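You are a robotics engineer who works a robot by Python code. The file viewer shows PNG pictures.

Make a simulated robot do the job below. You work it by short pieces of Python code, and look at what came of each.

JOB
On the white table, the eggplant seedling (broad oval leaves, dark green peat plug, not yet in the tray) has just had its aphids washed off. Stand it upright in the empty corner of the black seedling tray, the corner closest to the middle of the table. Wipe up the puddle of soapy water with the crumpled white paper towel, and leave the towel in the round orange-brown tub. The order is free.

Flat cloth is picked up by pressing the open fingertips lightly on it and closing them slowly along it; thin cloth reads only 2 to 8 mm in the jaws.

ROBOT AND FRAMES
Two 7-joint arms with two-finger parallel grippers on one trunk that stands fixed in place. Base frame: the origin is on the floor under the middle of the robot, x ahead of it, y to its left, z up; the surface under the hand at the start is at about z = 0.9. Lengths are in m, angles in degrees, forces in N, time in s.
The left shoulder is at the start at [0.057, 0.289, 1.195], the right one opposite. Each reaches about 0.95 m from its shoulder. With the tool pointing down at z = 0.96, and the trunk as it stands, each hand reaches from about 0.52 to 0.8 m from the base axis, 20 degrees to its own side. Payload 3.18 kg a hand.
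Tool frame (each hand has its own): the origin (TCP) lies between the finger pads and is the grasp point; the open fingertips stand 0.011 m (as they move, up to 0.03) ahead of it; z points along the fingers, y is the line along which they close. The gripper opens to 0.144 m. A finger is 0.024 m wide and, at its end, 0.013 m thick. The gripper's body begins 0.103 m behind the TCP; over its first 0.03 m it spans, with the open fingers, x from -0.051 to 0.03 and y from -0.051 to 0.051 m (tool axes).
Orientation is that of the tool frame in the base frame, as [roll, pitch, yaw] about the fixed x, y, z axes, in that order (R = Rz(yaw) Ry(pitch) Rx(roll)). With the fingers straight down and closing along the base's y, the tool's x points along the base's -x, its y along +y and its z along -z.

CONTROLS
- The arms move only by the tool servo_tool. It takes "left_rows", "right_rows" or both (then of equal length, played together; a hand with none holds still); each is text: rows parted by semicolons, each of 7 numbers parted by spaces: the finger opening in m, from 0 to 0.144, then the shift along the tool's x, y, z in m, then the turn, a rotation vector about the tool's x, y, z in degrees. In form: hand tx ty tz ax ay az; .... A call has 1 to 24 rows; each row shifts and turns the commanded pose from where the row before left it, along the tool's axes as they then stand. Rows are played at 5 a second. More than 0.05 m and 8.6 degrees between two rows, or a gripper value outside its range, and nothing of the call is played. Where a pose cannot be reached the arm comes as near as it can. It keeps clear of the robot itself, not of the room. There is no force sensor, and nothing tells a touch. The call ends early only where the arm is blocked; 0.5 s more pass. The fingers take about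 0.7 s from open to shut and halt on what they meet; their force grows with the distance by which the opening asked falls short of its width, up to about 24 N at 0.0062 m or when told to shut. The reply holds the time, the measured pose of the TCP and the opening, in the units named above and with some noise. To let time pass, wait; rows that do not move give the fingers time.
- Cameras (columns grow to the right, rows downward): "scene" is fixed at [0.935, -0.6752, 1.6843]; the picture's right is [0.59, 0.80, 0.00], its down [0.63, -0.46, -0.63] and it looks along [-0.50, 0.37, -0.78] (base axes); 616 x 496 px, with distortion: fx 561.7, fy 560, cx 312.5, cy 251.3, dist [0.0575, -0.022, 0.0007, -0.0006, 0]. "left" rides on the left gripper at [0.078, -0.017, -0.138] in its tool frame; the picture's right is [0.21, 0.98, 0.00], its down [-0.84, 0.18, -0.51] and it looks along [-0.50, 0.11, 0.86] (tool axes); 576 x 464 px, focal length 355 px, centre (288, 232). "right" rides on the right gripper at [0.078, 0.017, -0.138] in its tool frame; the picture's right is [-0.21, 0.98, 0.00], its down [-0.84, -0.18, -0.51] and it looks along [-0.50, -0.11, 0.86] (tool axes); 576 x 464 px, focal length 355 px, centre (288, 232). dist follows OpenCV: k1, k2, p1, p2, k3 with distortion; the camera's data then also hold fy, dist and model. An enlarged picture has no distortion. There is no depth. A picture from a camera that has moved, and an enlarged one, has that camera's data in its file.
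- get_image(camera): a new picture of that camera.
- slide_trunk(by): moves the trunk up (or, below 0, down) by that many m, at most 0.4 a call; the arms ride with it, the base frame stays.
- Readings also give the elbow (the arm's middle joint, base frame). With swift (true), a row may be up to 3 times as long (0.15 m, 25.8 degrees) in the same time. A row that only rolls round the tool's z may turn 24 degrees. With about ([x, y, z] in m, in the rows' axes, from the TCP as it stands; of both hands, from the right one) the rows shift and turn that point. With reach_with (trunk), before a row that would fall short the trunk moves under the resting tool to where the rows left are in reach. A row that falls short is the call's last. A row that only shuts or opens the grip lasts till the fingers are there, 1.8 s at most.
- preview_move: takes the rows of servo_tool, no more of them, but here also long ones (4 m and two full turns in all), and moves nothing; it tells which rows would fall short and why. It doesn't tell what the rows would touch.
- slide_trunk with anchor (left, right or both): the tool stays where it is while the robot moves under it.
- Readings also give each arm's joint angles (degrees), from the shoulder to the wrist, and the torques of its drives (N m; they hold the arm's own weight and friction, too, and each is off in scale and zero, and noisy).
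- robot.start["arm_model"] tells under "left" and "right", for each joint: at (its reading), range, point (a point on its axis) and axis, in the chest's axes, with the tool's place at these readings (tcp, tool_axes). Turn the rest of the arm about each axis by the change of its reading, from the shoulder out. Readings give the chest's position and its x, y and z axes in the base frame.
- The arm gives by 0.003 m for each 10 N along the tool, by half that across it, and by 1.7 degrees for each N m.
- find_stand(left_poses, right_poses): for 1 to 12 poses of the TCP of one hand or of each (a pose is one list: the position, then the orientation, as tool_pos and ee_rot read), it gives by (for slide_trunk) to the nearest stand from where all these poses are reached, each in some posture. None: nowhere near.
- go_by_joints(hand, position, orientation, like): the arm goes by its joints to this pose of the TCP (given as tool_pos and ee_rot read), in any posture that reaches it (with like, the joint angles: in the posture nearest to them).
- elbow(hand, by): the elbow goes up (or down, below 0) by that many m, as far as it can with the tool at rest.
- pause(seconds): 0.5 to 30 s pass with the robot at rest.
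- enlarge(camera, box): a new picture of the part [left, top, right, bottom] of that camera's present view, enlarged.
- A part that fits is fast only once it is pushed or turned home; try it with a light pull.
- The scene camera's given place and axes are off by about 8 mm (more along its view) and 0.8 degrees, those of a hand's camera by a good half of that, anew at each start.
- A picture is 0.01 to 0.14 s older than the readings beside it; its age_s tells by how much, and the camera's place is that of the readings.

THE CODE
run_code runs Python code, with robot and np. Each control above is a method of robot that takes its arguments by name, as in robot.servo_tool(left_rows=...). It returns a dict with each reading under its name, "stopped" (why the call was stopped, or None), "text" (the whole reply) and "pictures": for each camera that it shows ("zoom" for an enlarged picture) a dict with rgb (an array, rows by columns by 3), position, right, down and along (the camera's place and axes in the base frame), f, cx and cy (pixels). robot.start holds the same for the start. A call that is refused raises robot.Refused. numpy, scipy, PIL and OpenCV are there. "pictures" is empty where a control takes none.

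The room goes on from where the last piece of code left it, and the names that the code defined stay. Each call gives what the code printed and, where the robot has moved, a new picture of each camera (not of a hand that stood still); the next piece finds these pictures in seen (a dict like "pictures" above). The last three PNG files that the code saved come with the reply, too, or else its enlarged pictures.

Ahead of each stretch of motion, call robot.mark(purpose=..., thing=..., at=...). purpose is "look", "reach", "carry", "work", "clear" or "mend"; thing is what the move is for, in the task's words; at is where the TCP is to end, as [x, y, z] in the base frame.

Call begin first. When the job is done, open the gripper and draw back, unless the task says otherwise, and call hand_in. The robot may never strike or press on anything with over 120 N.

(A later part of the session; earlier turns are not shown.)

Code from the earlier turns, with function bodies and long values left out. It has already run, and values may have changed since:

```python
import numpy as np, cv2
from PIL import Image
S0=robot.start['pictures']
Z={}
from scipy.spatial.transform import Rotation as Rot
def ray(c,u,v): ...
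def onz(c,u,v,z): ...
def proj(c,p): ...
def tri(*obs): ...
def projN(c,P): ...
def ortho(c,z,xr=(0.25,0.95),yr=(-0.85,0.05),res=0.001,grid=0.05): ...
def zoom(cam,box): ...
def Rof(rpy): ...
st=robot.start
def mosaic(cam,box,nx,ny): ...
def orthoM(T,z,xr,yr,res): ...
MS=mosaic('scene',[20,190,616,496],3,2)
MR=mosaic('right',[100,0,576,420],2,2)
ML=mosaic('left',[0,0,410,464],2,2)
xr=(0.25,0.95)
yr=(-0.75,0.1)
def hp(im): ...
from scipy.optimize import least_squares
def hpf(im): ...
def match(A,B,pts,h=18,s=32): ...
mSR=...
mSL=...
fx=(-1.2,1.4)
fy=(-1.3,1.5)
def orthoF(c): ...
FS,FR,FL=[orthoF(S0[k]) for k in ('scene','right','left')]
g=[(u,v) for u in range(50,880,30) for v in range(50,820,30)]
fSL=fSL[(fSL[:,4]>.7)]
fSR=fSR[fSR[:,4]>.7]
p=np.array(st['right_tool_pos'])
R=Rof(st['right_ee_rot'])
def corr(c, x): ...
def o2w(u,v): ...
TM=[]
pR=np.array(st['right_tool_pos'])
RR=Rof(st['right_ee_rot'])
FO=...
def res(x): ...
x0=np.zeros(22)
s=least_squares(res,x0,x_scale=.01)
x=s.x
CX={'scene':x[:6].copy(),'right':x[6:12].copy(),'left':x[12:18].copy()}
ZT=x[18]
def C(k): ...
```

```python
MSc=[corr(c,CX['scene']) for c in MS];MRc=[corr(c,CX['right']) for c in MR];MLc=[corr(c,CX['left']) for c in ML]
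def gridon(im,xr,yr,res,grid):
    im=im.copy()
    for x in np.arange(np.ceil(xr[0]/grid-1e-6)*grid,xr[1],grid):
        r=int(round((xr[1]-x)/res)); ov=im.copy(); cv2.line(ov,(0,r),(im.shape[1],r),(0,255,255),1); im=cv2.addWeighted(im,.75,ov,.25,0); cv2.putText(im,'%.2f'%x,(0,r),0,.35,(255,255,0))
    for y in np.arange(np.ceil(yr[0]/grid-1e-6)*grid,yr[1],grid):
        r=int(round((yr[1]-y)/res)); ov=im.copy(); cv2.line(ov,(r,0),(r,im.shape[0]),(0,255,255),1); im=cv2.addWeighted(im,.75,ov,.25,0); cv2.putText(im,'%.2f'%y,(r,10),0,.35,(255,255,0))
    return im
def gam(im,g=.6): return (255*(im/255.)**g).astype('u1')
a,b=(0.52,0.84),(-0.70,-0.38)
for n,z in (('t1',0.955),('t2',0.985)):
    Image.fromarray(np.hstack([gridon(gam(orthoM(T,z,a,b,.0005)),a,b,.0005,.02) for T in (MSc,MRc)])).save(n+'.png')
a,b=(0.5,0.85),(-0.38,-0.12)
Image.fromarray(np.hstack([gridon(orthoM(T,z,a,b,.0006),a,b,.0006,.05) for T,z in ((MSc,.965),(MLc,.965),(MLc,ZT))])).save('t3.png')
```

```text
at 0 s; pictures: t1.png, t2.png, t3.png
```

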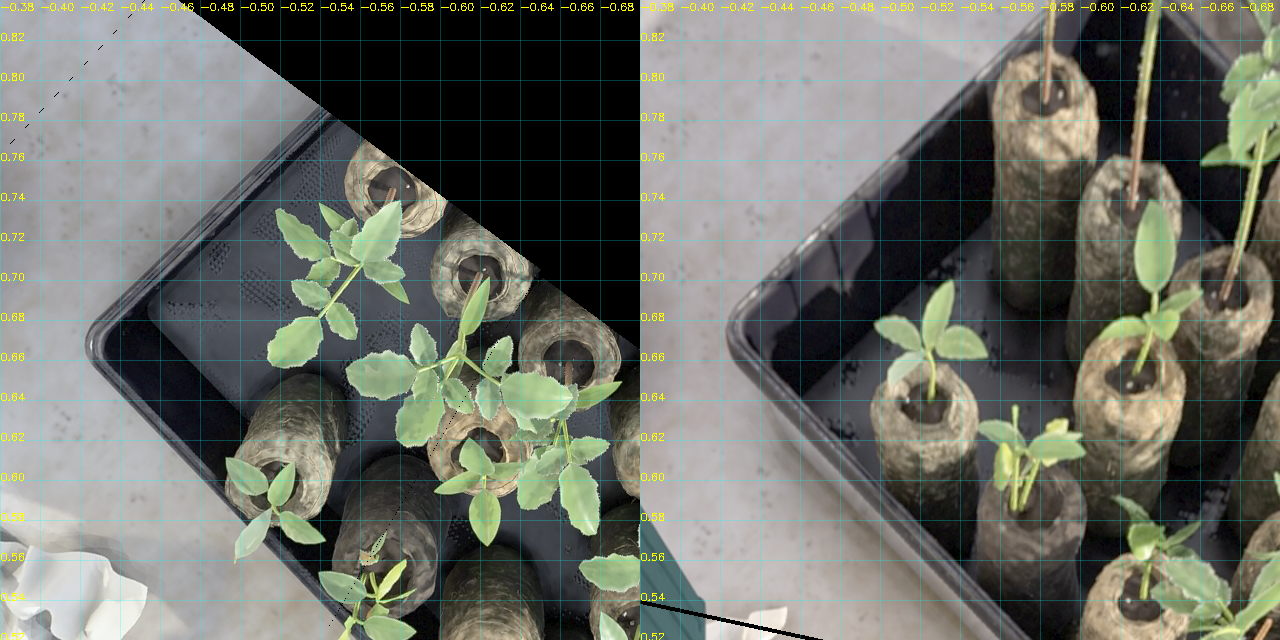

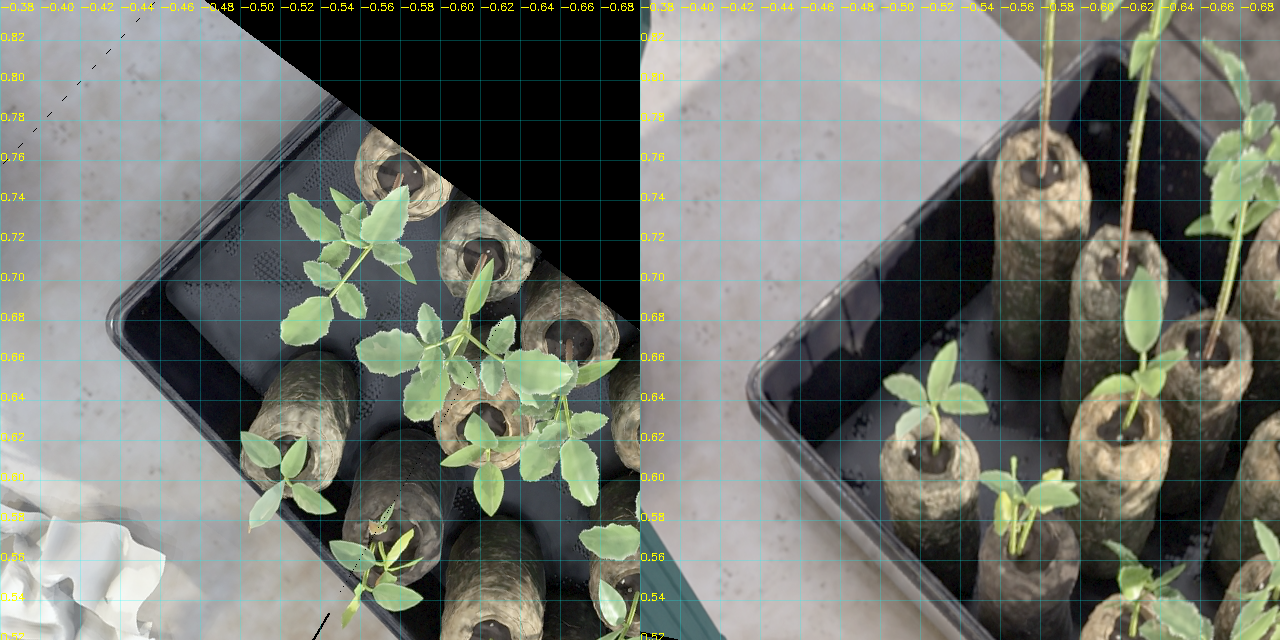

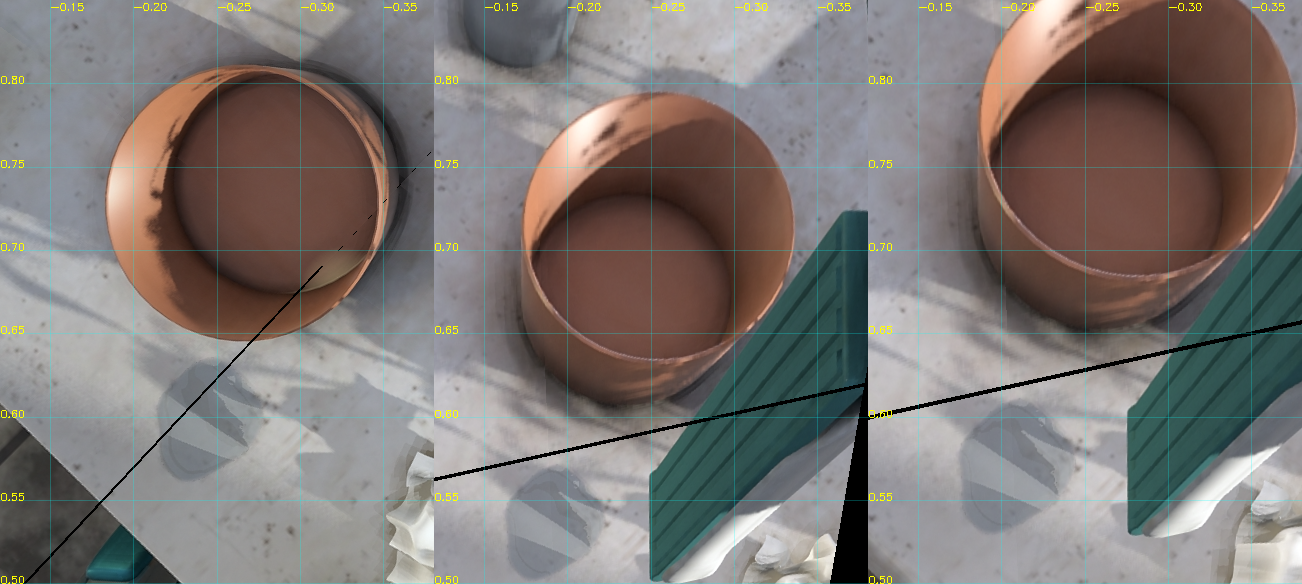

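```python
print('cotyledon',tri((C('ss'),366,265),(C('l1'),102,187)))
print('small leaf',tri((C('ss'),380,168),(C('l1'),24,232)))
print('top leaf tip',tri((C('ss'),348,28),(C('l1'),134,52)))
print('plug base',onz(C('ss'),297,471,ZT),onz(C('r1'),383,120,ZT))
from scipy.spatial.transform import Slerp
from scipy.interpolate import CubicSpline, PchipInterpolator
R0=np.diag([-1.,1,-1])
def Rp(psi,tilt=0):
    return Rot.from_euler('z',psi,degrees=True).as_matrix()@Rot.from_euler('y',-tilt,degrees=True).as_matrix()@R0
def rpy(R): return list(Rot.from_matrix(R).as_euler('xyz',degrees=True))
cmd={'p':np.array(st['right_tool_pos']),'psi':0.,'tilt':0.,'g':0.144}
def rows_from(W,c=None):
    # W: samples [x,y,z,psi,tilt,g]
    c=c or cmd; p=c['p'].copy();R=Rp(c['psi'],c['tilt']);out=[]
    for w in W:
        R2=Rp(w[3],w[4]); d=R.T@(np.array(w[:3])-p); a=Rot.from_matrix(R.T@R2).as_rotvec(degrees=True)
        out.append('%.4f %.5f %.5f %.5f %.3f %.3f %.3f'%(w[5],*d,*a)); p=np.array(w[:3]);R=R2
    return out
def cur(): return np.r_[cmd['p'],cmd['psi'],cmd['tilt'],cmd['g']]
def path(wps,n,start=None,ease=.25):
    P=np.array([cur() if start is None else start]+[np.array(w,float) for w in wps])
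    d=np.sqrt((np.diff(P[:,:3],axis=0)**2).sum(1)+((np.diff(P[:,3:5],axis=0)*.003)**2).sum(1))+1e-6
    s=np.r_[0,np.cumsum(d)]/d.sum(); f=PchipInterpolator(s,P)
    t=np.linspace(0,1,401); v=np.minimum(1,np.minimum(t,1-t)/ease+.08); u=np.r_[0,np.cumsum((v[1:]+v[:-1])/2)];u/=u[-1]
    return f(np.interp(np.arange(1,n+1)/n,t,u))
def show(r):
    print('t',r['time_s'],'stopped',r['stopped'],r['right_tool_pos'],r['right_ee_rot'],'gap',r['right_finger_gap'],'\n q',r['right_joint angles'],'tq',r['right_joint torques'],'elbow',r['right_elbow'],'chest',r['chest position'])
def play(W):
    r=robot.servo_tool(right_rows='; '.join(rows_from(W))); w=W[-1]
    cmd.update(p=np.array(w[:3]),psi=w[3],tilt=w[4],g=w[5]); show(r); print(' aim',np.array(w)); return r
def prev(W):
    print(robot.preview_move(right_rows='; '.join(rows_from(W)))['text'])
SEED=np.array([.4235,-.299]);SLOT=np.array([.668,-.490])
prev([[*SEED,1.10,-30,0,.1],[*SEED,.98,-30,0,.1],[*SEED,1.08,-30,0,.05],[*SLOT,1.08,35,0,.05],[*SLOT,.985,35,0,.05],[*SLOT,1.1,35,0,.05],[.48,-.38,1.03,0,0,.1],[.48,-.38,.93,0,0,.1],[.57,-.206,.93,0,0,.1],[.725,-.261,1.03,0,0,.1],[.725,-.261,.96,0,0,.1]])
```

```text
cotyledon (array([ 0.4423, -0.284 ,  0.998 ]), array([0., 0.]))
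small leaf (array([ 0.4491, -0.2846,  1.0506]), array([0.0001, 0.0001]))
top leaf tip (array([ 0.3791, -0.2445,  1.0379]), array([0.0002, 0.0002]))
plug base [ 0.4406 -0.3121  0.9037] [ 0.421  -0.3198  0.9037]
right hand would fall short: row 1, 2, 3, 4, 5, 6, 7, 8, 9, 10, 11 (row 1: the arm would meet the robot's body; short by 0.272 m and 27.0 degrees; another posture of the arm reaches the last pose; with reach_with the robot looks for a place from which the rows are in reach)
at 0 s; pictures: scene
```

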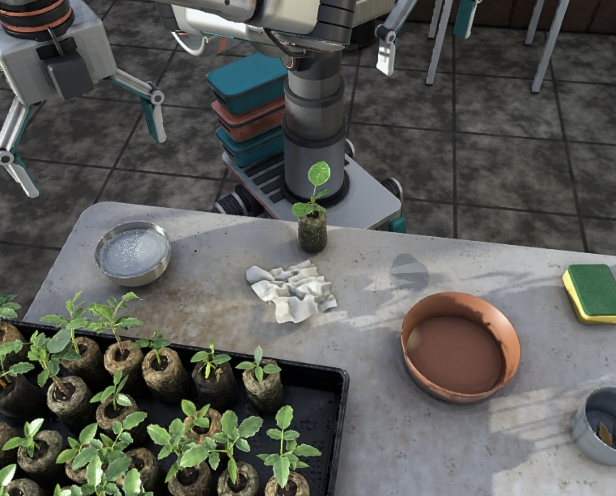

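```python
AM=robot.start['arm_model']
CH=(np.array(st['chest position']),np.array(st['chest axes']).T)
def fk(q,h='right',ch=None):
    ch=ch or CH; m=AM[h]; R=np.eye(3);t=np.zeros(3);pts=[]
    for i in range(7):
        a=np.array(m['axis'][i]);a/=np.linalg.norm(a);p=np.array(m['point'][i])
        pts.append(R@p+t)
        Ri=Rot.from_rotvec(a*np.radians(q[i]-m['at'][i])).as_matrix()
        t=t+R@(p-Ri@p);R=R@Ri
    tcp=R@np.array(m['tcp'])+t; Rt=R@np.array(m['tool_axes']).T
    return ch[0]+ch[1]@tcp,ch[1]@Rt,np.array([ch[0]+ch[1]@p for p in pts])
print(fk(AM['right']['at']));print(fk(AM['left']['at'],'left'))
print(fk(np.zeros(7)))
def ik(p,R,q0,h='right',w=1e-4,ch=None):
    lo,hi=np.array(AM[h]['range']).T
    def f(q):
        a,b,_=fk(q,h,ch); return np.r_[a-p,.2*Rot.from_matrix(b@R.T).as_rotvec(),w*.1*(q-q0)]
    s=least_squares(f,np.clip(q0,lo+2.1,hi-2.1),bounds=(lo+2,hi-2)); return s.x,np.linalg.norm(s.fun[:6])
rng=np.random.default_rng(0);lo,hi=np.array(AM['right']['range']).T
for name,p,psi in (('seed',[*SEED,.98],-30),('slot',[*SLOT,.985],35)):
    L=[]
    for i in range(25):
        q,e=ik(np.array(p),Rp(psi),rng.uniform(lo,hi))
        if e<.002: L.append(np.r_[q,fk(q)[2][3]])
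    print(name);print(np.array(sorted(L,key=lambda a:a[2])).round(2))
```

```text
(array([ 0.3707, -0.5773,  1.2194]), array([[-1.    , -0.0002, -0.0015],
       [-0.0002,  1.    , -0.0007],
       [ 0.0015, -0.0007, -1.    ]]), array([[ 0.0565, -0.2165,  1.1946],
       [ 0.0565, -0.2894,  1.1946],
       [ 0.1599, -0.2773,  1.2276],
       [ 0.3998, -0.2768,  1.3191],
       [ 0.4105, -0.3732,  1.3753],
       [ 0.3711, -0.5771,  1.4704],
       [ 0.371 , -0.5771,  1.4154]]))
(array([ 0.4112, -0.0791,  1.197 ]), array([[-1.0001, -0.0023, -0.0008],
       [-0.0023,  1.    , -0.0016],
       [ 0.0008, -0.0016, -1.0001]]), array([[ 0.0565,  0.2148,  1.1946],
       [ 0.0565,  0.2878,  1.1946],
       [ 0.1523,  0.2851,  1.2471],
       [ 0.3729,  0.2481,  1.373 ],
       [ 0.4039,  0.1459,  1.4068],
       [ 0.4115, -0.0787,  1.448 ],
       [ 0.4113, -0.0788,  1.393 ]]))
(array([ 0.0249, -0.2894,  0.244 ]), array([[-0.9995, -0.0001, -0.0332],
       [-0.    ,  1.    ,  0.0001],
       [ 0.0332,  0.0001, -0.9995]]), array([[ 0.0565, -0.2165,  1.1946],
       [ 0.0565, -0.2894,  1.1946],
       [ 0.0529, -0.2894,  1.0854],
       [ 0.0757, -0.2894,  0.8298],
       [ 0.0408, -0.2894,  0.7232],
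       [ 0.0333, -0.2894,  0.4949],
       [ 0.0314, -0.2894,  0.4399]]))
seed
[[ 142.55   46.48 -144.99  127.07  -89.66   72.26 -111.1     0.24   -0.54    1.38]
 [  92.28   60.97  -83.88  127.06  133.15 -116.77  135.38    0.26   -0.59    1.2 ]
 [  90.87   60.89  -82.23  127.07 -125.96  117.9  -123.38    0.26   -0.59    1.2 ]
 [  60.39   52.48  -45.57  127.06  151.86 -155.43  162.66    0.27   -0.56    1.09]
 [ -29.27  145.     21.95  127.06  135.58  -56.95   96.85    0.24   -0.49    1.44]
 [ -29.26  145.     21.96  127.06  -74.76   56.97 -113.51    0.24   -0.49    1.44]
 [ -39.05  132.04   37.27  127.06  -91.61   74.55 -111.13    0.24   -0.55    1.37]
 [ -57.27  122.33   60.47  127.05  129.3   -93.65  122.11    0.25   -0.58    1.29]]
slot
[[ 119.14   36.18 -145.     57.19  -75.28   87.6   123.52    0.34   -0.49    1.31]
 [ 110.69   42.4  -122.15   57.17  142.26  -98.46    4.42    0.33   -0.52    1.27]
 [  96.01   45.51  -90.51   57.18  129.06 -114.66   14.65    0.33   -0.53    1.21]
 [  92.64   45.39  -83.51   57.19 -133.43  118.5   116.6     0.33   -0.53    1.2 ]
 [  80.32   42.15  -56.6    57.19 -162.    134.79  104.16    0.34   -0.51    1.15]
 [  80.31   42.15  -56.59   57.19 -162.    134.79  104.17    0.34   -0.51    1.15]
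 [  76.91   40.16  -48.1    57.17  116.14 -140.75   27.34    0.35   -0.51    1.14]
 [  71.53   35.08  -31.98   57.18  162.    154.19   82.96    0.35   -0.49    1.11]
 [ -59.92  145.     31.74   57.18  -71.75   86.15  123.02    0.34   -0.48    1.32]
 [ -59.92  145.     31.74   57.19  -71.75   86.15  123.03    0.34   -0.48    1.32]
 [ -59.92  145.     31.74   57.19  -71.76   86.15  123.03    0.34   -0.48    1.32]
 [ -61.17  143.5    35.97   57.17  -76.3    88.04  123.64    0.34   -0.49    1.31]
 [  85.63   -7.37   68.65   57.16   59.58  130.25   51.22    0.42   -0.27    1.17]
 [  89.66   -8.59   77.28   57.16   55.97  123.09   54.68    0.42   -0.27    1.19]
 [ 100.33   -8.89   99.44   57.16   44.85  106.36   63.91    0.42   -0.26    1.24]
 [ 112.49   -3.75  126.46   57.16   26.35   89.14   77.34    0.4    -0.29    1.31]
 [ 119.13    3.07  145.     57.17    9.03   80.34   88.7     0.39   -0.33    1.34]]
at 0 s; pictures: none, as the robot has not moved
```

```python
q0=np.array(AM['right']['at'])
def seg_d(p,a,b):
    t=np.clip((p-a)@(b-a)/((b-a)@(b-a)),0,1);return np.linalg.norm(p-a-t*(b-a))
def jp(q1,verbose=False):
    a=fk(q0)[0];b=fk(q1)[0];dev=0;zm=9;ez=9;ymax=-9
    for t in np.linspace(0,1,11):
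        p,R,pts=fk(q0+(q1-q0)*t);dev=max(dev,seg_d(p,a,b));zm=min(zm,p[2]);ez=min(ez,pts[3][2]);ymax=max(ymax,p[1])
        if verbose: print('  %.1f'%t,p.round(3),'z-axis',R[:,2].round(2),'elbow',pts[3].round(3),'wrist',pts[5].round(3))
    return np.round([dev,zm,ez,ymax],3)
for name,psi,g in (('A',-30,[100,55,-75,125,-130,120,-120]),('A',-90,[100,55,-75,125,-130,120,-60]),('A2',150,[100,55,-75,125,-130,120,57]),('B',-30,[100,55,-75,125,133,-117,135]),('B',150,[100,55,-75,125,133,-117,-45])):
    q,e=ik(np.array([.43,-.33,1.13]),Rp(psi),np.array(g,float));print(name,psi,q.round(1),round(e,4),jp(q,True))
```

```text
0.0 [ 0.371 -0.577  1.219] z-axis [-0. -0. -1.] elbow [ 0.4   -0.277  1.319] wrist [ 0.371 -0.577  1.47 ]
  0.1 [ 0.255 -0.594  1.284] z-axis [-0.19 -0.11 -0.98] elbow [ 0.396 -0.315  1.326] wrist [ 0.302 -0.567  1.529]
  0.2 [ 0.155 -0.56   1.344] z-axis [-0.37 -0.1  -0.93] elbow [ 0.39  -0.351  1.331] wrist [ 0.247 -0.534  1.576]
  0.3 [ 0.089 -0.485  1.389] z-axis [-0.49 -0.01 -0.87] elbow [ 0.381 -0.386  1.332] wrist [ 0.212 -0.484  1.608]
  0.4 [ 0.067 -0.391  1.415] z-axis [-0.54  0.14 -0.83] elbow [ 0.369 -0.419  1.332] wrist [ 0.202 -0.427  1.624]
  0.5 [ 0.092 -0.299  1.417] z-axis [-0.49  0.29 -0.82] elbow [ 0.356 -0.451  1.328] wrist [ 0.215 -0.372  1.624]
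  0.6 [ 0.154 -0.231  1.395] z-axis [-0.38  0.38 -0.84] elbow [ 0.34  -0.481  1.321] wrist [ 0.249 -0.327  1.607]
  0.7 [ 0.237 -0.199  1.35 ] z-axis [-0.23  0.4  -0.89] elbow [ 0.322 -0.511  1.312] wrist [ 0.295 -0.299  1.573]
  0.8 [ 0.322 -0.209  1.286] z-axis [-0.1   0.32 -0.94] elbow [ 0.301 -0.54   1.3  ] wrist [ 0.347 -0.29   1.522]
  0.9 [ 0.39  -0.256  1.211] z-axis [-0.02  0.18 -0.98] elbow [ 0.277 -0.566  1.285] wrist [ 0.395 -0.302  1.457]
  1.0 [ 0.43 -0.33  1.13] z-axis [ 0. -0. -1.] elbow [ 0.249 -0.591  1.268] wrist [ 0.43  -0.33   1.381]
A -30 [ 111.3   60.6  -81.4  117.1 -121.5  137.9 -141.8] 0.0 [ 0.421  1.13   1.268 -0.199]
  0.0 [ 0.371 -0.577  1.219] z-axis [-0. -0. -1.] elbow [ 0.4   -0.277  1.319] wrist [ 0.371 -0.577  1.47 ]
  0.1 [ 0.255 -0.594  1.284] z-axis [-0.19 -0.11 -0.98] elbow [ 0.396 -0.315  1.326] wrist [ 0.302 -0.567  1.529]
  0.2 [ 0.155 -0.56   1.344] z-axis [-0.37 -0.1  -0.93] elbow [ 0.39  -0.351  1.331] wrist [ 0.247 -0.534  1.576]
  0.3 [ 0.089 -0.485  1.39 ] z-axis [-0.49 -0.01 -0.87] elbow [ 0.381 -0.386  1.332] wrist [ 0.212 -0.484  1.608]
  0.4 [ 0.067 -0.391  1.415] z-axis [-0.54  0.14 -0.83] elbow [ 0.369 -0.419  1.332] wrist [ 0.202 -0.427  1.624]
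  0.5 [ 0.092 -0.299  1.418] z-axis [-0.49  0.29 -0.82] elbow [ 0.356 -0.451  1.328] wrist [ 0.215 -0.372  1.624]
  0.6 [ 0.154 -0.231  1.395] z-axis [-0.38  0.38 -0.84] elbow [ 0.34  -0.481  1.321] wrist [ 0.249 -0.327  1.607]
  0.7 [ 0.237 -0.199  1.35 ] z-axis [-0.23  0.4  -0.89] elbow [ 0.322 -0.511  1.312] wrist [ 0.296 -0.299  1.573]
  0.8 [ 0.322 -0.209  1.286] z-axis [-0.1   0.32 -0.94] elbow [ 0.301 -0.54   1.3  ] wrist [ 0.347 -0.29   1.522]
  0.9 [ 0.39  -0.256  1.211] z-axis [-0.02  0.18 -0.98] elbow [ 0.277 -0.566  1.285] wrist [ 0.395 -0.302  1.458]
  1.0 [ 0.43 -0.33  1.13] z-axis [ 0.  0. -1.] elbow [ 0.249 -0.591  1.268] wrist [ 0.43  -0.33   1.381]
A -90 [ 111.3   60.6  -81.4  117.1 -121.5  137.9  -81.8] 0.0 [ 0.421  1.13   1.268 -0.199]
  0.0 [ 0.371 -0.577  1.219] z-axis [-0. -0. -1.] elbow [ 0.4   -0.277  1.319] wrist [ 0.371 -0.577  1.47 ]
  0.1 [ 0.256 -0.594  1.284] z-axis [-0.19 -0.11 -0.98] elbow [ 0.397 -0.315  1.326] wrist [ 0.302 -0.567  1.529]
  0.2 [ 0.155 -0.56   1.343] z-axis [-0.37 -0.1  -0.93] elbow [ 0.39  -0.351  1.33 ] wrist [ 0.247 -0.534  1.575]
  0.3 [ 0.089 -0.486  1.389] z-axis [-0.49 -0.01 -0.87] elbow [ 0.381 -0.386  1.332] wrist [ 0.213 -0.484  1.607]
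  0.4 [ 0.068 -0.392  1.415] z-axis [-0.54  0.14 -0.83] elbow [ 0.37  -0.419  1.331] wrist [ 0.202 -0.427  1.624]
  0.5 [ 0.093 -0.3    1.417] z-axis [-0.49  0.29 -0.82] elbow [ 0.356 -0.451  1.327] wrist [ 0.216 -0.372  1.624]
  0.6 [ 0.155 -0.231  1.395] z-axis [-0.38  0.38 -0.84] elbow [ 0.341 -0.482  1.32 ] wrist [ 0.249 -0.328  1.607]
  0.7 [ 0.238 -0.2    1.35 ] z-axis [-0.23  0.4  -0.89] elbow [ 0.323 -0.511  1.311] wrist [ 0.296 -0.299  1.572]
  0.8 [ 0.322 -0.209  1.286] z-axis [-0.1   0.33 -0.94] elbow [ 0.302 -0.54   1.299] wrist [ 0.347 -0.291  1.522]
  0.9 [ 0.39  -0.256  1.211] z-axis [-0.02  0.18 -0.98] elbow [ 0.277 -0.566  1.284] wrist [ 0.395 -0.302  1.457]
  1.0 [ 0.43 -0.33  1.13] z-axis [ 0.  0. -1.] elbow [ 0.249 -0.591  1.267] wrist [ 0.43  -0.33   1.381]
A2 150 [ 111.1   60.6  -81.1  117.1 -121.7  138.2   38. ] 0.0 [ 0.421  1.13   1.267 -0.2  ]
  0.0 [ 0.371 -0.577  1.219] z-axis [-0. -0. -1.] elbow [ 0.4   -0.277  1.319] wrist [ 0.371 -0.577  1.47 ]
  0.1 [ 0.258 -0.664  1.308] z-axis [-0.16 -0.39 -0.91] elbow [ 0.395 -0.315  1.33 ] wrist [ 0.298 -0.564  1.535]
  0.2 [ 0.137 -0.707  1.442] z-axis [-0.4  -0.72 -0.57] elbow [ 0.387 -0.351  1.337] wrist [ 0.238 -0.527  1.584]
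  0.3 [ 0.036 -0.661  1.61 ] z-axis [-0.66 -0.75 -0.03] elbow [ 0.377 -0.385  1.342] wrist [ 0.201 -0.472  1.617]
  0.4 [-0.    -0.512  1.762] z-axis [-0.76 -0.4   0.51] elbow [ 0.364 -0.418  1.344] wrist [ 0.19  -0.411  1.633]
  0.5 [ 0.059 -0.304  1.83 ] z-axis [-0.58  0.2   0.79] elbow [ 0.35  -0.45   1.342] wrist [ 0.204 -0.354  1.631]
  0.6 [ 0.199 -0.123  1.777] z-axis [-0.16  0.74  0.66] elbow [ 0.333 -0.481  1.337] wrist [ 0.24  -0.309  1.612]
  0.7 [ 0.354 -0.043  1.617] z-axis [0.26 0.95 0.16] elbow [ 0.315 -0.51   1.328] wrist [ 0.29  -0.283  1.576]
  0.8 [ 0.454 -0.081  1.415] z-axis [ 0.43  0.79 -0.44] elbow [ 0.294 -0.539  1.316] wrist [ 0.345 -0.279  1.524]
  0.9 [ 0.47  -0.195  1.241] z-axis [ 0.3   0.4  -0.87] elbow [ 0.269 -0.567  1.301] wrist [ 0.394 -0.296  1.459]
  1.0 [ 0.43 -0.33  1.13] z-axis [ 0.  0. -1.] elbow [ 0.242 -0.592  1.282] wrist [ 0.43  -0.33   1.381]
B -30 [ 116.9   60.8  -88.2  117.1  161.1 -132.9  138.4] 0.0 [ 0.738  1.13   1.282 -0.043]
  0.0 [ 0.371 -0.577  1.219] z-axis [-0. -0. -1.] elbow [ 0.4   -0.277  1.319] wrist [ 0.371 -0.577  1.47 ]
  0.1 [ 0.258 -0.664  1.308] z-axis [-0.16 -0.39 -0.91] elbow [ 0.395 -0.315  1.33 ] wrist [ 0.298 -0.564  1.535]
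  0.2 [ 0.137 -0.707  1.442] z-axis [-0.4  -0.72 -0.57] elbow [ 0.387 -0.351  1.337] wrist [ 0.238 -0.527  1.584]
  0.3 [ 0.036 -0.662  1.61 ] z-axis [-0.66 -0.75 -0.03] elbow [ 0.377 -0.385  1.342] wrist [ 0.201 -0.472  1.617]
  0.4 [-0.    -0.513  1.762] z-axis [-0.76 -0.4   0.51] elbow [ 0.364 -0.418  1.344] wrist [ 0.19  -0.411  1.633]
  0.5 [ 0.059 -0.305  1.83 ] z-axis [-0.58  0.2   0.79] elbow [ 0.35  -0.45   1.342] wrist [ 0.204 -0.354  1.631]
  0.6 [ 0.199 -0.124  1.777] z-axis [-0.16  0.74  0.66] elbow [ 0.333 -0.481  1.337] wrist [ 0.24  -0.309  1.612]
  0.7 [ 0.354 -0.044  1.617] z-axis [0.26 0.95 0.16] elbow [ 0.315 -0.511  1.328] wrist [ 0.29  -0.283  1.576]
  0.8 [ 0.454 -0.081  1.415] z-axis [ 0.43  0.79 -0.44] elbow [ 0.294 -0.539  1.316] wrist [ 0.345 -0.279  1.524]
  0.9 [ 0.47  -0.195  1.241] z-axis [ 0.3   0.4  -0.87] elbow [ 0.269 -0.567  1.301] wrist [ 0.394 -0.296  1.459]
  1.0 [ 0.43 -0.33  1.13] z-axis [ 0.  0. -1.] elbow [ 0.242 -0.592  1.282] wrist [ 0.43  -0.33   1.381]
B 150 [ 116.9   60.8  -88.2  117.1  161.1 -132.9  -41.6] 0.0 [ 0.738  1.13   1.282 -0.044]
at 0 s; pictures: none, as the robot has not moved
```

```python
def ik3(p,R,q3,g,ch=None):
    idx=[0,1,3,4,5,6]
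    def f(y):
        q=np.insert(y,2,q3);a,b,_=fk(q,ch=ch); return np.r_[a-p,.2*Rot.from_matrix(b@R.T).as_rotvec()]
    s=least_squares(f,np.array(g,float)[idx]); return np.insert(s.x,2,q3),np.linalg.norm(s.fun)
for name,p,psi in (('seedhi',[*SEED,1.09],-30),('seed',[*SEED,.98],-30),('towel',[.48,-.38,.93],0),('puddle',[.57,-.206,.93],0),('tub',[.725,-.261,1.0],0),('slot',[*SLOT,.985],35)):
    print(name);g=[130,-10,130,100,10,90,40]
    for q3 in (145,135,120,100):
        q,e=ik3(np.array(p),Rp(psi),q3,g);g=q;print('  ',q.round(0),round(e,4),fk(q)[2][3].round(2))
W=[[*SEED,1.10,-30,0,.1],[*SEED,.98,-30,0,.1],[*SEED,1.08,-30,0,.05],[*SLOT,1.08,35,0,.05],[*SLOT,.985,35,0,.05],[*SLOT,1.1,35,0,.05],[.48,-.38,1.03,0,0,.1],[.48,-.38,.93,0,0,.1],[.57,-.206,.93,0,0,.1],[.725,-.261,1.03,0,0,.1],[.725,-.261,.96,0,0,.1]]
L=['0.144 0 0.3 0 0 0 0']+['0.144 0 0 0 0 0 0']*(len(W)-1)
print(robot.preview_move(right_rows='; '.join(rows_from(W)),left_rows='; '.join(L))['text'])
```

```text
seedhi
   [157. -40. 145. 122.  28.  81. 137.] 0.0 [ 0.2  -0.07  1.45]
   [150. -46. 135. 122.  30.  89. 128.] 0.0 [ 0.22 -0.04  1.41]
   [139. -52. 120. 122.  31. 101. 118.] 0.0 [ 0.24 -0.02  1.36]
   [122. -56. 100. 122.  30. 115. 106.] 0.0 [ 0.26 -0.01  1.31]
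seed
   [143. -42. 145. 127.  49.  69. 130.] 0.0 [ 0.25 -0.06  1.4 ]
   [135. -48. 135. 127.  50.  79. 124.] 0.0 [ 0.26 -0.03  1.36]
   [123. -54. 120. 127.  51.  91. 116.] 0.0 [ 0.27 -0.01  1.3 ]
   [106. -58. 100. 127.  49. 106. 108.] 0.0 [0.27 0.   1.24]
towel
   [133. -22. 145. 114.  46.  55. 104.] 0.0 [ 0.33 -0.17  1.4 ]
   [126. -29. 135. 114.  52.  66.  95.] 0.0 [ 0.34 -0.13  1.36]
   [114. -37. 120. 114.  56.  81.  86.] 0.0 [ 0.35 -0.09  1.3 ]
   [ 98. -41. 100. 114.  57. 100.  77.] 0.0 [ 0.35 -0.07  1.22]
puddle
   [126. -41. 145.  95.  44.  71. 127.] 0.0 [ 0.31 -0.06  1.34]
   [121. -46. 135.  95.  48.  79. 121.] 0.0 [ 0.3  -0.04  1.31]
   [111. -51. 120.  95.  53.  89. 115.] 0.0 [ 0.3  -0.02  1.26]
   [ 98. -54. 100.  95.  56. 102. 108.] 0.0 [ 0.29 -0.01  1.21]
tub
   [114. -15. 145.  45.  12.  91. 141.] 0.0 [ 0.4  -0.21  1.31]
   [112. -18. 135.  45.  20.  95. 137.] 0.0 [ 0.4  -0.2   1.29]
   [107. -21. 120.  45.  31. 101. 131.] 0.0 [ 0.4  -0.18  1.27]
   [100. -24. 100.  45.  44. 111. 124.] 0.0 [ 0.4  -0.17  1.24]
slot
   [119.   3. 145.  57.   9.  80.  89.] 0.0 [ 0.39 -0.33  1.34]
   [116.  -1. 135.  57.  19.  85.  82.] 0.0 [ 0.4  -0.31  1.32]
   [110.  -6. 120.  57.  31.  93.  74.] 0.0 [ 0.41 -0.28  1.29]
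   [101.  -9. 100.  57.  45. 106.  64.] 0.0 [ 0.42 -0.26  1.24]
right hand would fall short: row 1, 2, 3, 4, 5, 6, 7, 8, 9, 10, 11 (row 1: the arm would meet the robot's body; short by 0.272 m and 27.0 degrees; another posture of the arm reaches the last pose; with reach_with the robot looks for a place from which the rows are in reach)
at 0 s; pictures: scene
```

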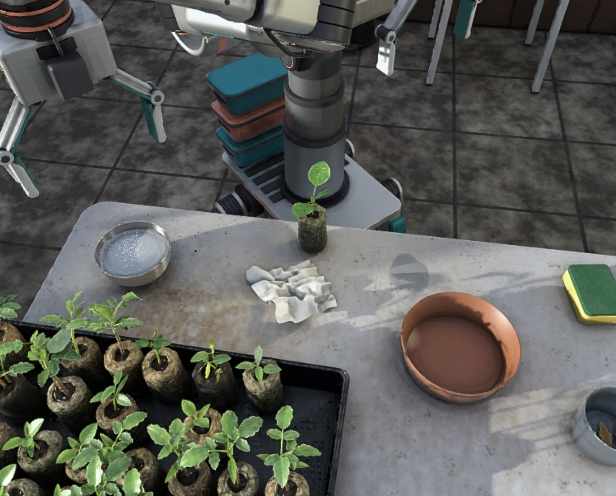

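```python
out=[]
for P in ([.43,-.33,1.15],[.43,-.33,1.12],[.46,-.36,1.15],[.50,-.40,1.15],[.55,-.42,1.15]):
  for tilt in (0,):
    g=[111,60,-81,117,-121,138,38]
    for q3 in (-100,-85,-75,-65,-55):
        q,e=ik3(np.array(P),Rp(150,tilt),q3,g);g=q
        if e<.002: print(P,q.round(0),jp(q),fk(q)[2][3].round(2))
print(robot.find_stand(right_poses=[[*SEED,.98,*rpy(Rp(150))],[*SLOT,.985,*rpy(Rp(220))],[*SLOT,1.07,*rpy(Rp(220))],[.48,-.38,.93,*rpy(Rp(190))],[.57,-.206,.93,*rpy(Rp(190))],[.725,-.261,1.02,*rpy(Rp(190))],[.43,-.33,1.15,*rpy(Rp(150))]])['text'])
```

```text
[0.43, -0.33, 1.15] [ 129.   60. -100.  115. -109.  128.   41.] [ 0.454  1.15   1.318 -0.173] [ 0.23 -0.59  1.32]
[0.43, -0.33, 1.15] [ 117.   60.  -85.  115. -119.  138.   37.] [ 0.426  1.15   1.285 -0.196] [ 0.25 -0.59  1.29]
[0.43, -0.33, 1.15] [ 109.   59.  -75.  115. -128.  147.   32.] [ 0.405  1.15   1.264 -0.212] [ 0.26 -0.59  1.26]
[0.43, -0.33, 1.15] [ 101.   58.  -65.  115. -140.  159.   24.] [ 0.383  1.15   1.241 -0.228] [ 0.27 -0.58  1.24]
[0.43, -0.33, 1.12] [ 125.   61. -100.  118. -110.  124.   44.] [ 0.458  1.12   1.303 -0.169] [ 0.23 -0.59  1.3 ]
[0.43, -0.33, 1.12] [ 113.   61.  -85.  118. -119.  134.   41.] [ 0.43   1.12   1.27  -0.192] [ 0.24 -0.59  1.27]
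[0.43, -0.33, 1.12] [ 105.   60.  -75.  118. -126.  142.   37.] [ 0.41   1.12   1.248 -0.207] [ 0.26 -0.59  1.25]
[0.43, -0.33, 1.12] [  97.   59.  -65.  118. -136.  151.   30.] [ 0.388  1.12   1.225 -0.222] [ 0.27 -0.59  1.23]
[0.43, -0.33, 1.12] [  89.   57.  -55.  118. -155.  169.   15.] [ 0.362  1.12   1.2   -0.239] [ 0.28 -0.58  1.2 ]
[0.46, -0.36, 1.15] [ 127.   60. -100.  109. -114.  130.   33.] [ 0.471  1.15   1.31  -0.174] [ 0.23 -0.59  1.31]
[0.46, -0.36, 1.15] [ 115.   60.  -85.  109. -125.  141.   28.] [ 0.44   1.15   1.279 -0.199] [ 0.25 -0.59  1.28]
[0.46, -0.36, 1.15] [ 107.   60.  -75.  109. -134.  150.   22.] [ 0.418  1.15   1.258 -0.215] [ 0.26 -0.59  1.26]
[0.46, -0.36, 1.15] [  99.   58.  -65.  109. -149.  164.   11.] [ 0.394  1.15   1.236 -0.231] [ 0.27 -0.58  1.24]
[0.5, -0.4, 1.15] [ 124.   60. -100.   99. -120.  133.   22.] [ 0.483  1.15   1.303 -0.175] [ 0.24 -0.59  1.3 ]
[0.5, -0.4, 1.15] [ 113.   60.  -85.   99. -132.  144.   16.] [ 0.45   1.15   1.273 -0.2  ] [ 0.25 -0.59  1.27]
[0.5, -0.4, 1.15] [ 106.   59.  -75.   99. -143.  154.    9.] [ 0.428  1.15   1.253 -0.217] [ 0.26 -0.59  1.25]
[0.5, -0.4, 1.15] [  98.   58.  -65.   99. -161.  171.   -6.] [ 0.402  1.15   1.232 -0.235] [ 0.27 -0.58  1.23]
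[0.55, -0.42, 1.15] [ 121.   55. -100.   87. -123.  133.   14.] [ 0.492  1.15   1.305 -0.16 ] [ 0.26 -0.57  1.31]
[0.55, -0.42, 1.15] [ 111.   55.  -85.   87. -137.  145.    7.] [ 0.46   1.15   1.274 -0.188] [ 0.28 -0.57  1.27]
[0.55, -0.42, 1.15] [ 104.   55.  -75.   87. -149.  155.   -1.] [ 0.438  1.15   1.254 -0.206] [ 0.29 -0.57  1.25]
[0.55, -0.42, 1.15] [  98.   53.  -65.   87. -173.  176.  -20.] [ 0.411  1.15   1.233 -0.226] [ 0.3  -0.56  1.23]
by: -0.2
at 0 s; pictures: scene
```

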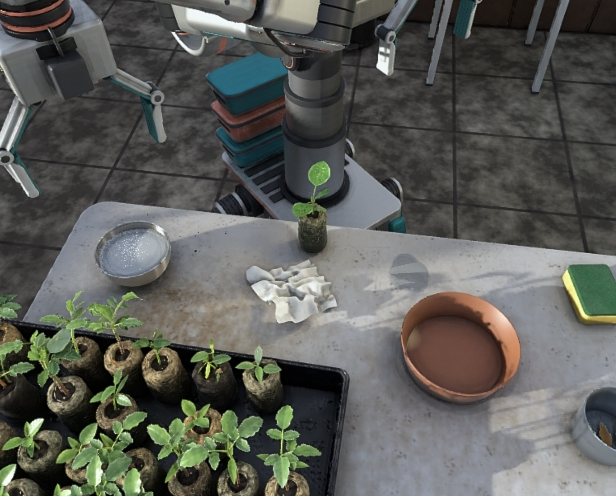

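```python
def fs(*ps): return robot.find_stand(right_poses=[[*p[:3],*rpy(Rp(*p[3:]))] for p in ps])['text']
for p in ([*SEED,.98,150],[*SEED,.98,-30],[*SEED,1.08,150],[*SLOT,.985,220],[*SLOT,1.07,220],[.48,-.38,.93,190],[.57,-.206,.93,190],[.57,-.206,.93,0],[.57,-.206,1.02,190],[.725,-.261,1.02,190],[.725,-.261,.96,190],[.43,-.33,1.15,150],[.43,-.33,1.12,150],[.44,-.38,1.15,150]):
    print(p,fs(p))
```

```text
[np.float64(0.4235), np.float64(-0.299), 0.98, 150] by: 0.0
[np.float64(0.4235), np.float64(-0.299), 0.98, -30] by: 0.0
[np.float64(0.4235), np.float64(-0.299), 1.08, 150] by: 0.0
[np.float64(0.668), np.float64(-0.49), 0.985, 220] by: -0.2
[np.float64(0.668), np.float64(-0.49), 1.07, 220] by: -0.2
[0.48, -0.38, 0.93, 190] by: 0.0
[0.57, -0.206, 0.93, 190] by: 0.0
[0.57, -0.206, 0.93, 0] by: 0.0
[0.57, -0.206, 1.02, 190] by: 0.0
[0.725, -0.261, 1.02, 190] by: -0.2
[0.725, -0.261, 0.96, 190] by: -0.2
[0.43, -0.33, 1.15, 150] by: 0.0
[0.43, -0.33, 1.12, 150] by: 0.0
[0.44, -0.38, 1.15, 150] by: 0.0
at 0 s; pictures: scene
```

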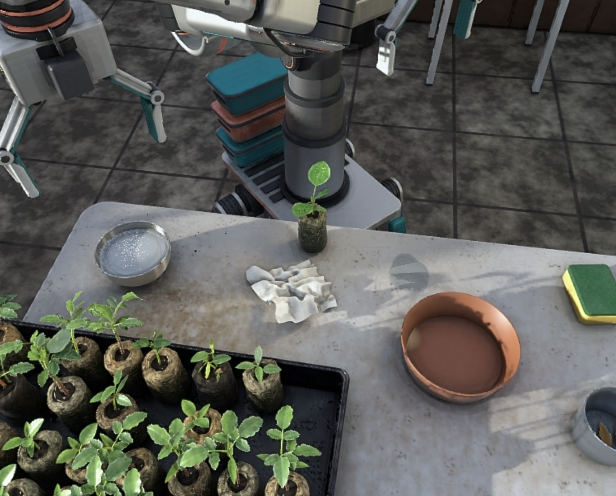

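```python
SEED=[.4235,-.299];SLOT=[.668,-.490]
for p in ([*SLOT,.985,40],[*SLOT,.985,0],[*SLOT,.985,180],[*SLOT,.985,135],[*SLOT,.985,180,-10],[*SLOT,.985,180,-20],[*SLOT,1.07,180,-10],[*SLOT,1.07,180,-20],[*SLOT,.985,200,-15],[*SLOT,.985,135,-15],[.648,-.48,.985,220],[.63,-.475,.985,220],[.725,-.261,1.0,190,-10],[.725,-.261,1.0,190,-20],[.70,-.261,1.0,190],[.68,-.261,1.0,190],[.66,-.261,1.0,190],[*SEED,.98,150,-10],[*SEED,.98,150,-20],[*SEED,.98,110,-15]):
    print(p,fs(p))
for p in ([*SLOT,.985],[*SLOT,1.07],[.725,-.261,1.0]):
    g=[95,45,-85,57,-133,118,-70]
    for q3 in (-110,-90,-70):
        q,e=ik3(np.array(p),Rp(220),q3,g);print(p,q.round(0),round(e,4),fk(q)[2][3].round(2))
```

```text
[0.668, -0.49, 0.985, 40] by: -0.2
[0.668, -0.49, 0.985, 0] by: -0.2
[0.668, -0.49, 0.985, 180] by: -0.2
[0.668, -0.49, 0.985, 135] by: -0.2
[0.668, -0.49, 0.985, 180, -10] by: -0.2
[0.668, -0.49, 0.985, 180, -20] by: 0.0
[0.668, -0.49, 1.07, 180, -10] by: -0.1
[0.668, -0.49, 1.07, 180, -20] by: -0.1
[0.668, -0.49, 0.985, 200, -15] by: -0.2
[0.668, -0.49, 0.985, 135, -15] by: -0.1
[0.648, -0.48, 0.985, 220] by: -0.2
[0.63, -0.475, 0.985, 220] by: -0.2
[0.725, -0.261, 1.0, 190, -10] by: -0.2
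[0.725, -0.261, 1.0, 190, -20] by: -0.1
[0.7, -0.261, 1.0, 190] by: -0.2
[0.68, -0.261, 1.0, 190] by: -0.2
[0.66, -0.261, 1.0, 190] by: -0.2
[0.4235, -0.299, 0.98, 150, -10] by: 0.0
[0.4235, -0.299, 0.98, 150, -20] by: 0.0
[0.4235, -0.299, 0.98, 110, -15] by: 0.0
[0.668, -0.49, 0.985] [ 105.   44. -110.   57. -109.  105.  -62.] 0.0 [ 0.33 -0.52  1.25]
[0.668, -0.49, 0.985] [  96.   45.  -90.   57. -127.  115.  -66.] 0.0 [ 0.33 -0.53  1.21]
[0.668, -0.49, 0.985] [  86.   44.  -70.   57. -147.  126.  -74.] 0.0 [ 0.34 -0.52  1.18]
[0.668, -0.49, 1.07] [ 112.   42. -110.   52. -113.  116.  -70.] 0.0 [ 0.33 -0.51  1.29]
[0.668, -0.49, 1.07] [ 104.   43.  -90.   52. -133.  127.  -75.] 0.0 [ 0.34 -0.51  1.25]
[0.668, -0.49, 1.07] [  95.   42.  -70.   52. -156.  139.  -84.] 0.0 [ 0.35 -0.51  1.22]
[0.725, -0.261, 1.0] [ 104.   18. -110.   45. -104.  105.  -49.] 0.0 [ 0.41 -0.37  1.26]
[0.725, -0.261, 1.0] [  97.   19.  -90.   45. -126.  116.  -53.] 0.0 [ 0.41 -0.38  1.22]
[0.725, -0.261, 1.0] [  90.   18.  -70.   45. -151.  127.  -60.] 0.0 [ 0.41 -0.37  1.19]
at 0 s; pictures: scene
```

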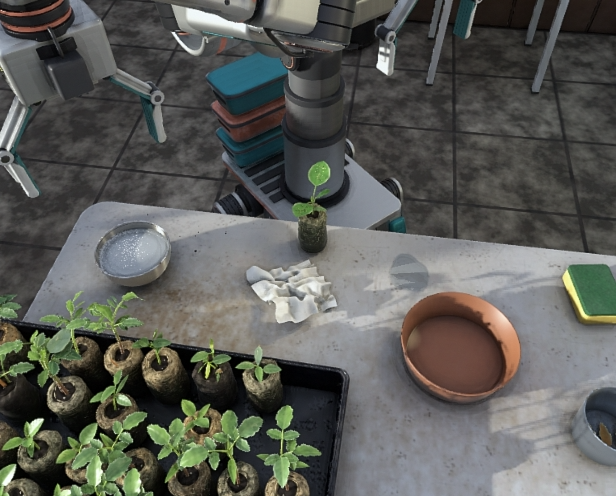

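```python
prev([[.55,-.58,1.15,0,0,.1],[.62,-.55,1.1,0,0,.1],[*SLOT,1.07,0,0,.1],[*SLOT,.985,0,0,.1],[.70,-.49,.985,0,0,.1],[.725,-.40,1.0,0,0,.1],[.725,-.30,1.0,0,0,.1],[.725,-.261,1.0,0,0,.1]])
prev([[.55,-.58,1.15,0,0,.1],[.66,-.58,1.05,0,0,.1],[.70,-.58,1.0,0,0,.1],[.74,-.58,1.0,0,0,.1]])
```

```text
right hand would fall short: row 7 (row 7: the arm would meet the robot's body; short by 0.009 m and 0.0 degrees; another posture of the arm reaches the last pose; with reach_with the robot looks for a place from which the rows are in reach)
right hand would fall short: row 3, 4 (row 3: the arm is stretched; short by 0.01 m and 0.0 degrees; the last pose is in reach with the trunk moved by -0.2 m; with reach_with the robot looks for a place from which the rows are in reach)
at 0 s; pictures: scene
```

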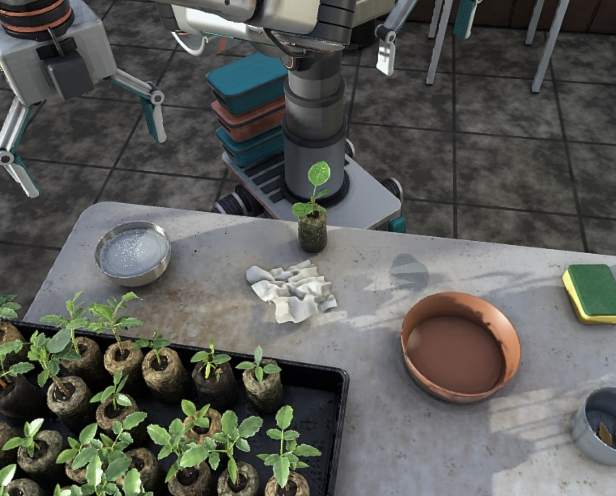

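```python
P=[.43,-.335,1.15]
q,e=ik3(np.array(P),Rp(150),-82,[111,60,-81,117,-121,138,38]);print(q.round(1))
robot.mark(purpose='reach',thing='eggplant seedling',at=[*SEED,.985])
try:
    r=robot.go_by_joints(hand='right',position=P,orientation=[float(a) for a in rpy(Rp(150))],like=[float(a) for a in q.round(1)])
    print(r['text']); cmd.update(p=np.array(P),psi=150.,tilt=0.)
except robot.Refused as ex: print('refused',ex)
```

```text
[ 114.3   60.3  -82.   115.1 -122.   141.1   34.8]
refused it found no way there; nothing moved
at 0 s; pictures: scene
```

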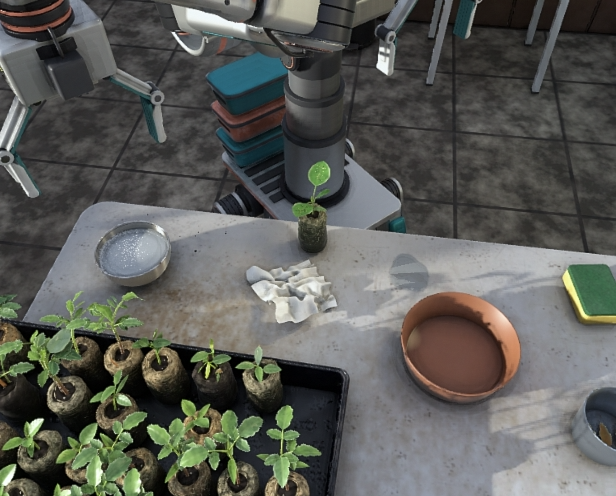

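```python
m=AM['right'];AX=np.array(m['axis']);AX/=np.linalg.norm(AX,axis=1)[:,None];PT=np.array(m['point']);AT=np.array(m['at'])
def fkN(Q):
    n=len(Q);R=np.tile(np.eye(3),(n,1,1));t=np.zeros((n,3));pts=[]
    for i in range(7):
        pts.append(R@PT[i]+t)
        Ri=Rot.from_rotvec(np.radians(Q[:,i]-AT[i])[:,None]*AX[i]).as_matrix()
        t=t+np.einsum('nij,nj->ni',R,PT[i]-Ri@PT[i]);R=R@Ri
    tcp=R@np.array(m['tcp'])+t;Rt=R@np.array(m['tool_axes']).T
    return CH[0]+tcp@CH[1].T,CH[1]@Rt,CH[0]+np.stack(pts,1)@CH[1].T
def segN(P,a,b):
    a=np.array(a);b=np.array(b);t=np.clip((P-a)@(b-a)/((b-a)@(b-a)),0,1);return np.linalg.norm(P-a-t[...,None]*(b-a),axis=-1)
def optpath(q1,nv,seed,wt=1.0):
    rg=np.random.default_rng(seed);T=np.linspace(0,1,8*(nv+1)+1);kn=np.linspace(0,1,nv+2)
    def Qs(x):
        K=np.vstack([q0,x.reshape(nv,7),q1]);return np.stack([np.interp(T,kn,K[:,j]) for j in range(7)],1)
    def f(x):
        Q=Qs(x);p,R,pts=fkN(Q);body=np.stack([p,p-.12*R[:,:,2],pts[:,5],pts[:,3],(pts[:,3]+pts[:,5])/2],1)
        return np.r_[np.diff(Q,axis=0).ravel()*.001,wt*np.diff(p,axis=0).ravel(),5*np.maximum(0,1.14-p[:,2]),5*np.maximum(0,1.15-pts[:,3,2]),
          5*np.maximum(0,.27-segN(body,[.03,0,.9],[.05,0,1.6])).ravel(),5*np.maximum(0,.17-segN(body[:,:3],[.056,-.29,1.2],[.056,-.2,1.2])).ravel(),
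          5*np.maximum(0,.17-segN(body,[.41,-.1,1.2],[.41,-.08,1.45])).ravel()]
    x0=np.array([q0+(q1-q0)*k for k in kn[1:-1]])+rg.normal(0,35 if seed else 0,(nv,7))
    s=least_squares(f,np.clip(x0,lo+6,hi-6).ravel(),bounds=(np.tile(lo+5,nv),np.tile(hi-5,nv)),x_scale=30,max_nfev=60)
    Q=Qs(s.x);p,R,pts=fkN(Q)
    return s.cost,s.x.reshape(nv,7),np.linalg.norm(np.diff(p,axis=0),axis=1).sum(),segN(p,p[0],p[-1]).max(),Q
P=np.array([.43,-.335,1.15])
qA,_=ik3(P,Rp(150),-80,[111,60,-81,117,-121,138,38]);qB,_=ik3(P,Rp(-30),-85,[116.9,60.8,-88.2,117.1,161.1,-132.9,138.4]);qB2,_=ik3(P,Rp(150),-85,[116.9,60.8,-88.2,117.1,161.1,-132.9,-41])
print(qA,qB)
RES={}
for nm,q1 in (('A',qA),('B',qB)):
  for nv in (1,2):
    L=sorted([optpath(q1,nv,s) for s in range(5)],key=lambda a:a[0]);RES[nm,nv]=L
    for l in L[:2]: print(nm,nv,round(l[0],4),l[1].round(0).tolist(),round(l[2],2),round(l[3],2))
```

```text
[ 112.669    60.138   -80.      115.0981 -123.6085  142.7135   33.9474] [ 116.7342   60.3813  -85.      115.0946  166.2947 -138.6755  142.0462]
A 1 0.0257 [[77.0, 36.0, -7.0, 116.0, -62.0, 159.0, 24.0]] 0.87 0.3
A 1 0.0257 [[77.0, 36.0, -7.0, 116.0, -62.0, 159.0, 24.0]] 0.87 0.3
A 2 0.0113 [[82.0, -6.0, 26.0, 95.0, -48.0, 159.0, 21.0], [73.0, 65.0, -20.0, 100.0, -87.0, 159.0, 28.0]] 0.69 0.28
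A 2 0.0113 [[82.0, -6.0, 26.0, 95.0, -48.0, 159.0, 21.0], [73.0, 65.0, -20.0, 100.0, -87.0, 159.0, 28.0]] 0.69 0.28
B 1 0.0753 [[57.0, 83.0, -62.0, 125.0, 14.0, 139.0, 79.0]] 1.43 0.33
B 1 0.0753 [[57.0, 83.0, -62.0, 125.0, 14.0, 139.0, 79.0]] 1.43 0.33
B 2 0.0372 [[82.0, 10.0, -33.0, 137.0, 47.0, 127.0, 57.0], [65.0, 128.0, -23.0, 139.0, 159.0, -0.0, 100.0]] 1.21 0.46
B 2 0.0375 [[84.0, 30.0, -43.0, 28.0, -6.0, 159.0, 57.0], [60.0, 90.0, -37.0, 120.0, 36.0, -13.0, 100.0]] 1.18 0.37
at 0 s; pictures: none, as the robot has not moved
```

```python
def rows_PR(Ps,Rs,gs,p0=None,R0_=None):
    p=cmd['p'].copy() if p0 is None else p0;R=Rp(cmd['psi'],cmd['tilt']) if R0_ is None else R0_;out=[]
    for P,R2,g in zip(Ps,Rs,gs):
        R2=Rot.from_matrix(R2).as_matrix()
        d=R.T@(np.array(P)-p); a=Rot.from_matrix(R.T@R2).as_rotvec(degrees=True)
        out.append('%.4f %.5f %.5f %.5f %.3f %.3f %.3f'%(g,*d,*a)); p=np.array(P);R=R2
    return out
for nv in (1,2):
    Q=RES['A',nv][0][4];p,R,pts=fkN(Q)
    for i in range(0,len(Q),2): print(Q[i].round(0),p[i].round(2),R[i][:,2].round(2),'psi',np.degrees(np.arctan2(-R[i][1,0],-R[i][0,0])).round(0),'el',pts[i,3].round(2),'wr',pts[i,5].round(2))
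    idx=list(range(2,len(Q),2))
    print(robot.preview_move(right_rows='; '.join(rows_PR(list(p[idx])+[[*SEED,.98]],list(R[idx])+[Rp(150)],[.144]*30)))['text'])
```

```text
[110.  -6.  63.  98.   2. 153.  15.] [ 0.37 -0.58  1.22] [-0. -0. -1.] psi 0.0 el [ 0.4  -0.28  1.32] wr [ 0.37 -0.58  1.47]
[101.   4.  46. 102. -14. 154.  17.] [ 0.23 -0.59  1.26] [-0.31 -0.08 -0.95] psi -31.0 el [ 0.41 -0.34  1.28] wr [ 0.31 -0.57  1.5 ]
[ 93.  15.  28. 107. -30. 156.  20.] [ 0.15 -0.54  1.31] [-0.57 -0.03 -0.82] psi -65.0 el [ 0.4  -0.4   1.23] wr [ 0.29 -0.53  1.52]
[ 85.  25.  11. 112. -46. 157.  22.] [ 0.13 -0.44  1.34] [-0.72  0.08 -0.69] psi -95.0 el [ 0.38 -0.45  1.19] wr [ 0.31 -0.46  1.52]
[ 77.  36.  -7. 116. -62. 159.  24.] [ 0.16 -0.35  1.32] [-0.78  0.18 -0.6 ] psi -118.0 el [ 0.35 -0.5   1.15] wr [ 0.36 -0.4   1.47]
[ 86.  42. -25. 116. -78. 155.  27.] [ 0.21 -0.27  1.3 ] [-0.64  0.28 -0.72] psi -144.0 el [ 0.34 -0.52  1.19] wr [ 0.37 -0.34  1.48]
[ 95.  48. -43. 116. -93. 151.  29.] [ 0.28 -0.24  1.25] [-0.42  0.3  -0.86] psi -170.0 el [ 0.31 -0.55  1.23] wr [ 0.38 -0.31  1.47]
[ 104.   54.  -62.  115. -108.  147.   32.] [ 0.36 -0.26  1.2 ] [-0.19  0.2  -0.96] psi 167.0 el [ 0.28 -0.57  1.26] wr [ 0.41 -0.31  1.44]
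[ 113.   60.  -80.  115. -124.  143.   34.] [ 0.43 -0.34  1.15] [ 0.  0. -1.] psi 150.0 el [ 0.25 -0.59  1.27] wr [ 0.43 -0.34  1.4 ]
every row is in reach
[110.  -6.  63.  98.   2. 153.  15.] [ 0.37 -0.58  1.22] [-0. -0. -1.] psi 0.0 el [ 0.4  -0.28  1.32] wr [ 0.37 -0.58  1.47]
[103.  -6.  54.  97. -10. 154.  17.] [ 0.32 -0.57  1.24] [-0.28 -0.1  -0.96] psi -12.0 el [ 0.41 -0.28  1.28] wr [ 0.39 -0.55  1.48]
[ 96.  -6.  44.  96. -23. 156.  18.] [ 0.29 -0.55  1.28] [-0.52 -0.16 -0.84] psi -27.0 el [ 0.42 -0.27  1.24] wr [ 0.42 -0.51  1.49]
[ 89.  -6.  35.  96. -35. 157.  20.] [ 0.27 -0.51  1.31] [-0.72 -0.17 -0.67] psi -47.0 el [ 0.42 -0.27  1.2 ] wr [ 0.45 -0.46  1.48]
[ 82.  -6.  26.  95. -48. 159.  21.] [ 0.27 -0.45  1.34] [-0.87 -0.15 -0.48] psi -65.0 el [ 0.42 -0.27  1.16] wr [ 0.49 -0.41  1.46]
[ 80.  12.  14.  96. -58. 159.  23.] [ 0.23 -0.42  1.38] [-0.91  0.13 -0.39] psi -94.0 el [ 0.41 -0.37  1.15] wr [ 0.45 -0.45  1.48]
[ 78.  30.   3.  97. -67. 159.  24.] [ 0.22 -0.38  1.39] [-0.83  0.41 -0.37] psi -119.0 el [ 0.37 -0.47  1.15] wr [ 0.43 -0.48  1.48]
[ 76.  48.  -8.  98. -77. 159.  26.] [ 0.25 -0.35  1.36] [-0.66  0.62 -0.42] psi -145.0 el [ 0.3  -0.55  1.15] wr [ 0.42 -0.51  1.47]
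[ 73.  65. -20. 100. -87. 159.  28.] [ 0.29 -0.37  1.31] [-0.46  0.72 -0.52] psi -178.0 el [ 0.22 -0.62  1.17] wr [ 0.41 -0.55  1.44]
[ 83.  64. -35. 103. -96. 155.  29.] [ 0.33 -0.33  1.27] [-0.37  0.61 -0.7 ] psi 168.0 el [ 0.23 -0.61  1.19] wr [ 0.42 -0.48  1.44]
[  93.   63.  -50.  107. -105.  151.   31.] [ 0.37 -0.31  1.22] [-0.26  0.44 -0.86] psi 158.0 el [ 0.24 -0.6   1.22] wr [ 0.43 -0.42  1.44]
[ 103.   61.  -65.  111. -114.  147.   32.] [ 0.4  -0.32  1.18] [-0.14  0.23 -0.96] psi 152.0 el [ 0.25 -0.6   1.25] wr [ 0.43 -0.37  1.42]
[ 113.   60.  -80.  115. -124.  143.   34.] [ 0.43 -0.34  1.15] [ 0.  0. -1.] psi 150.0 el [ 0.25 -0.59  1.27] wr [ 0.43 -0.34  1.4 ]
every row is in reach
at 0 s; pictures: scene
```

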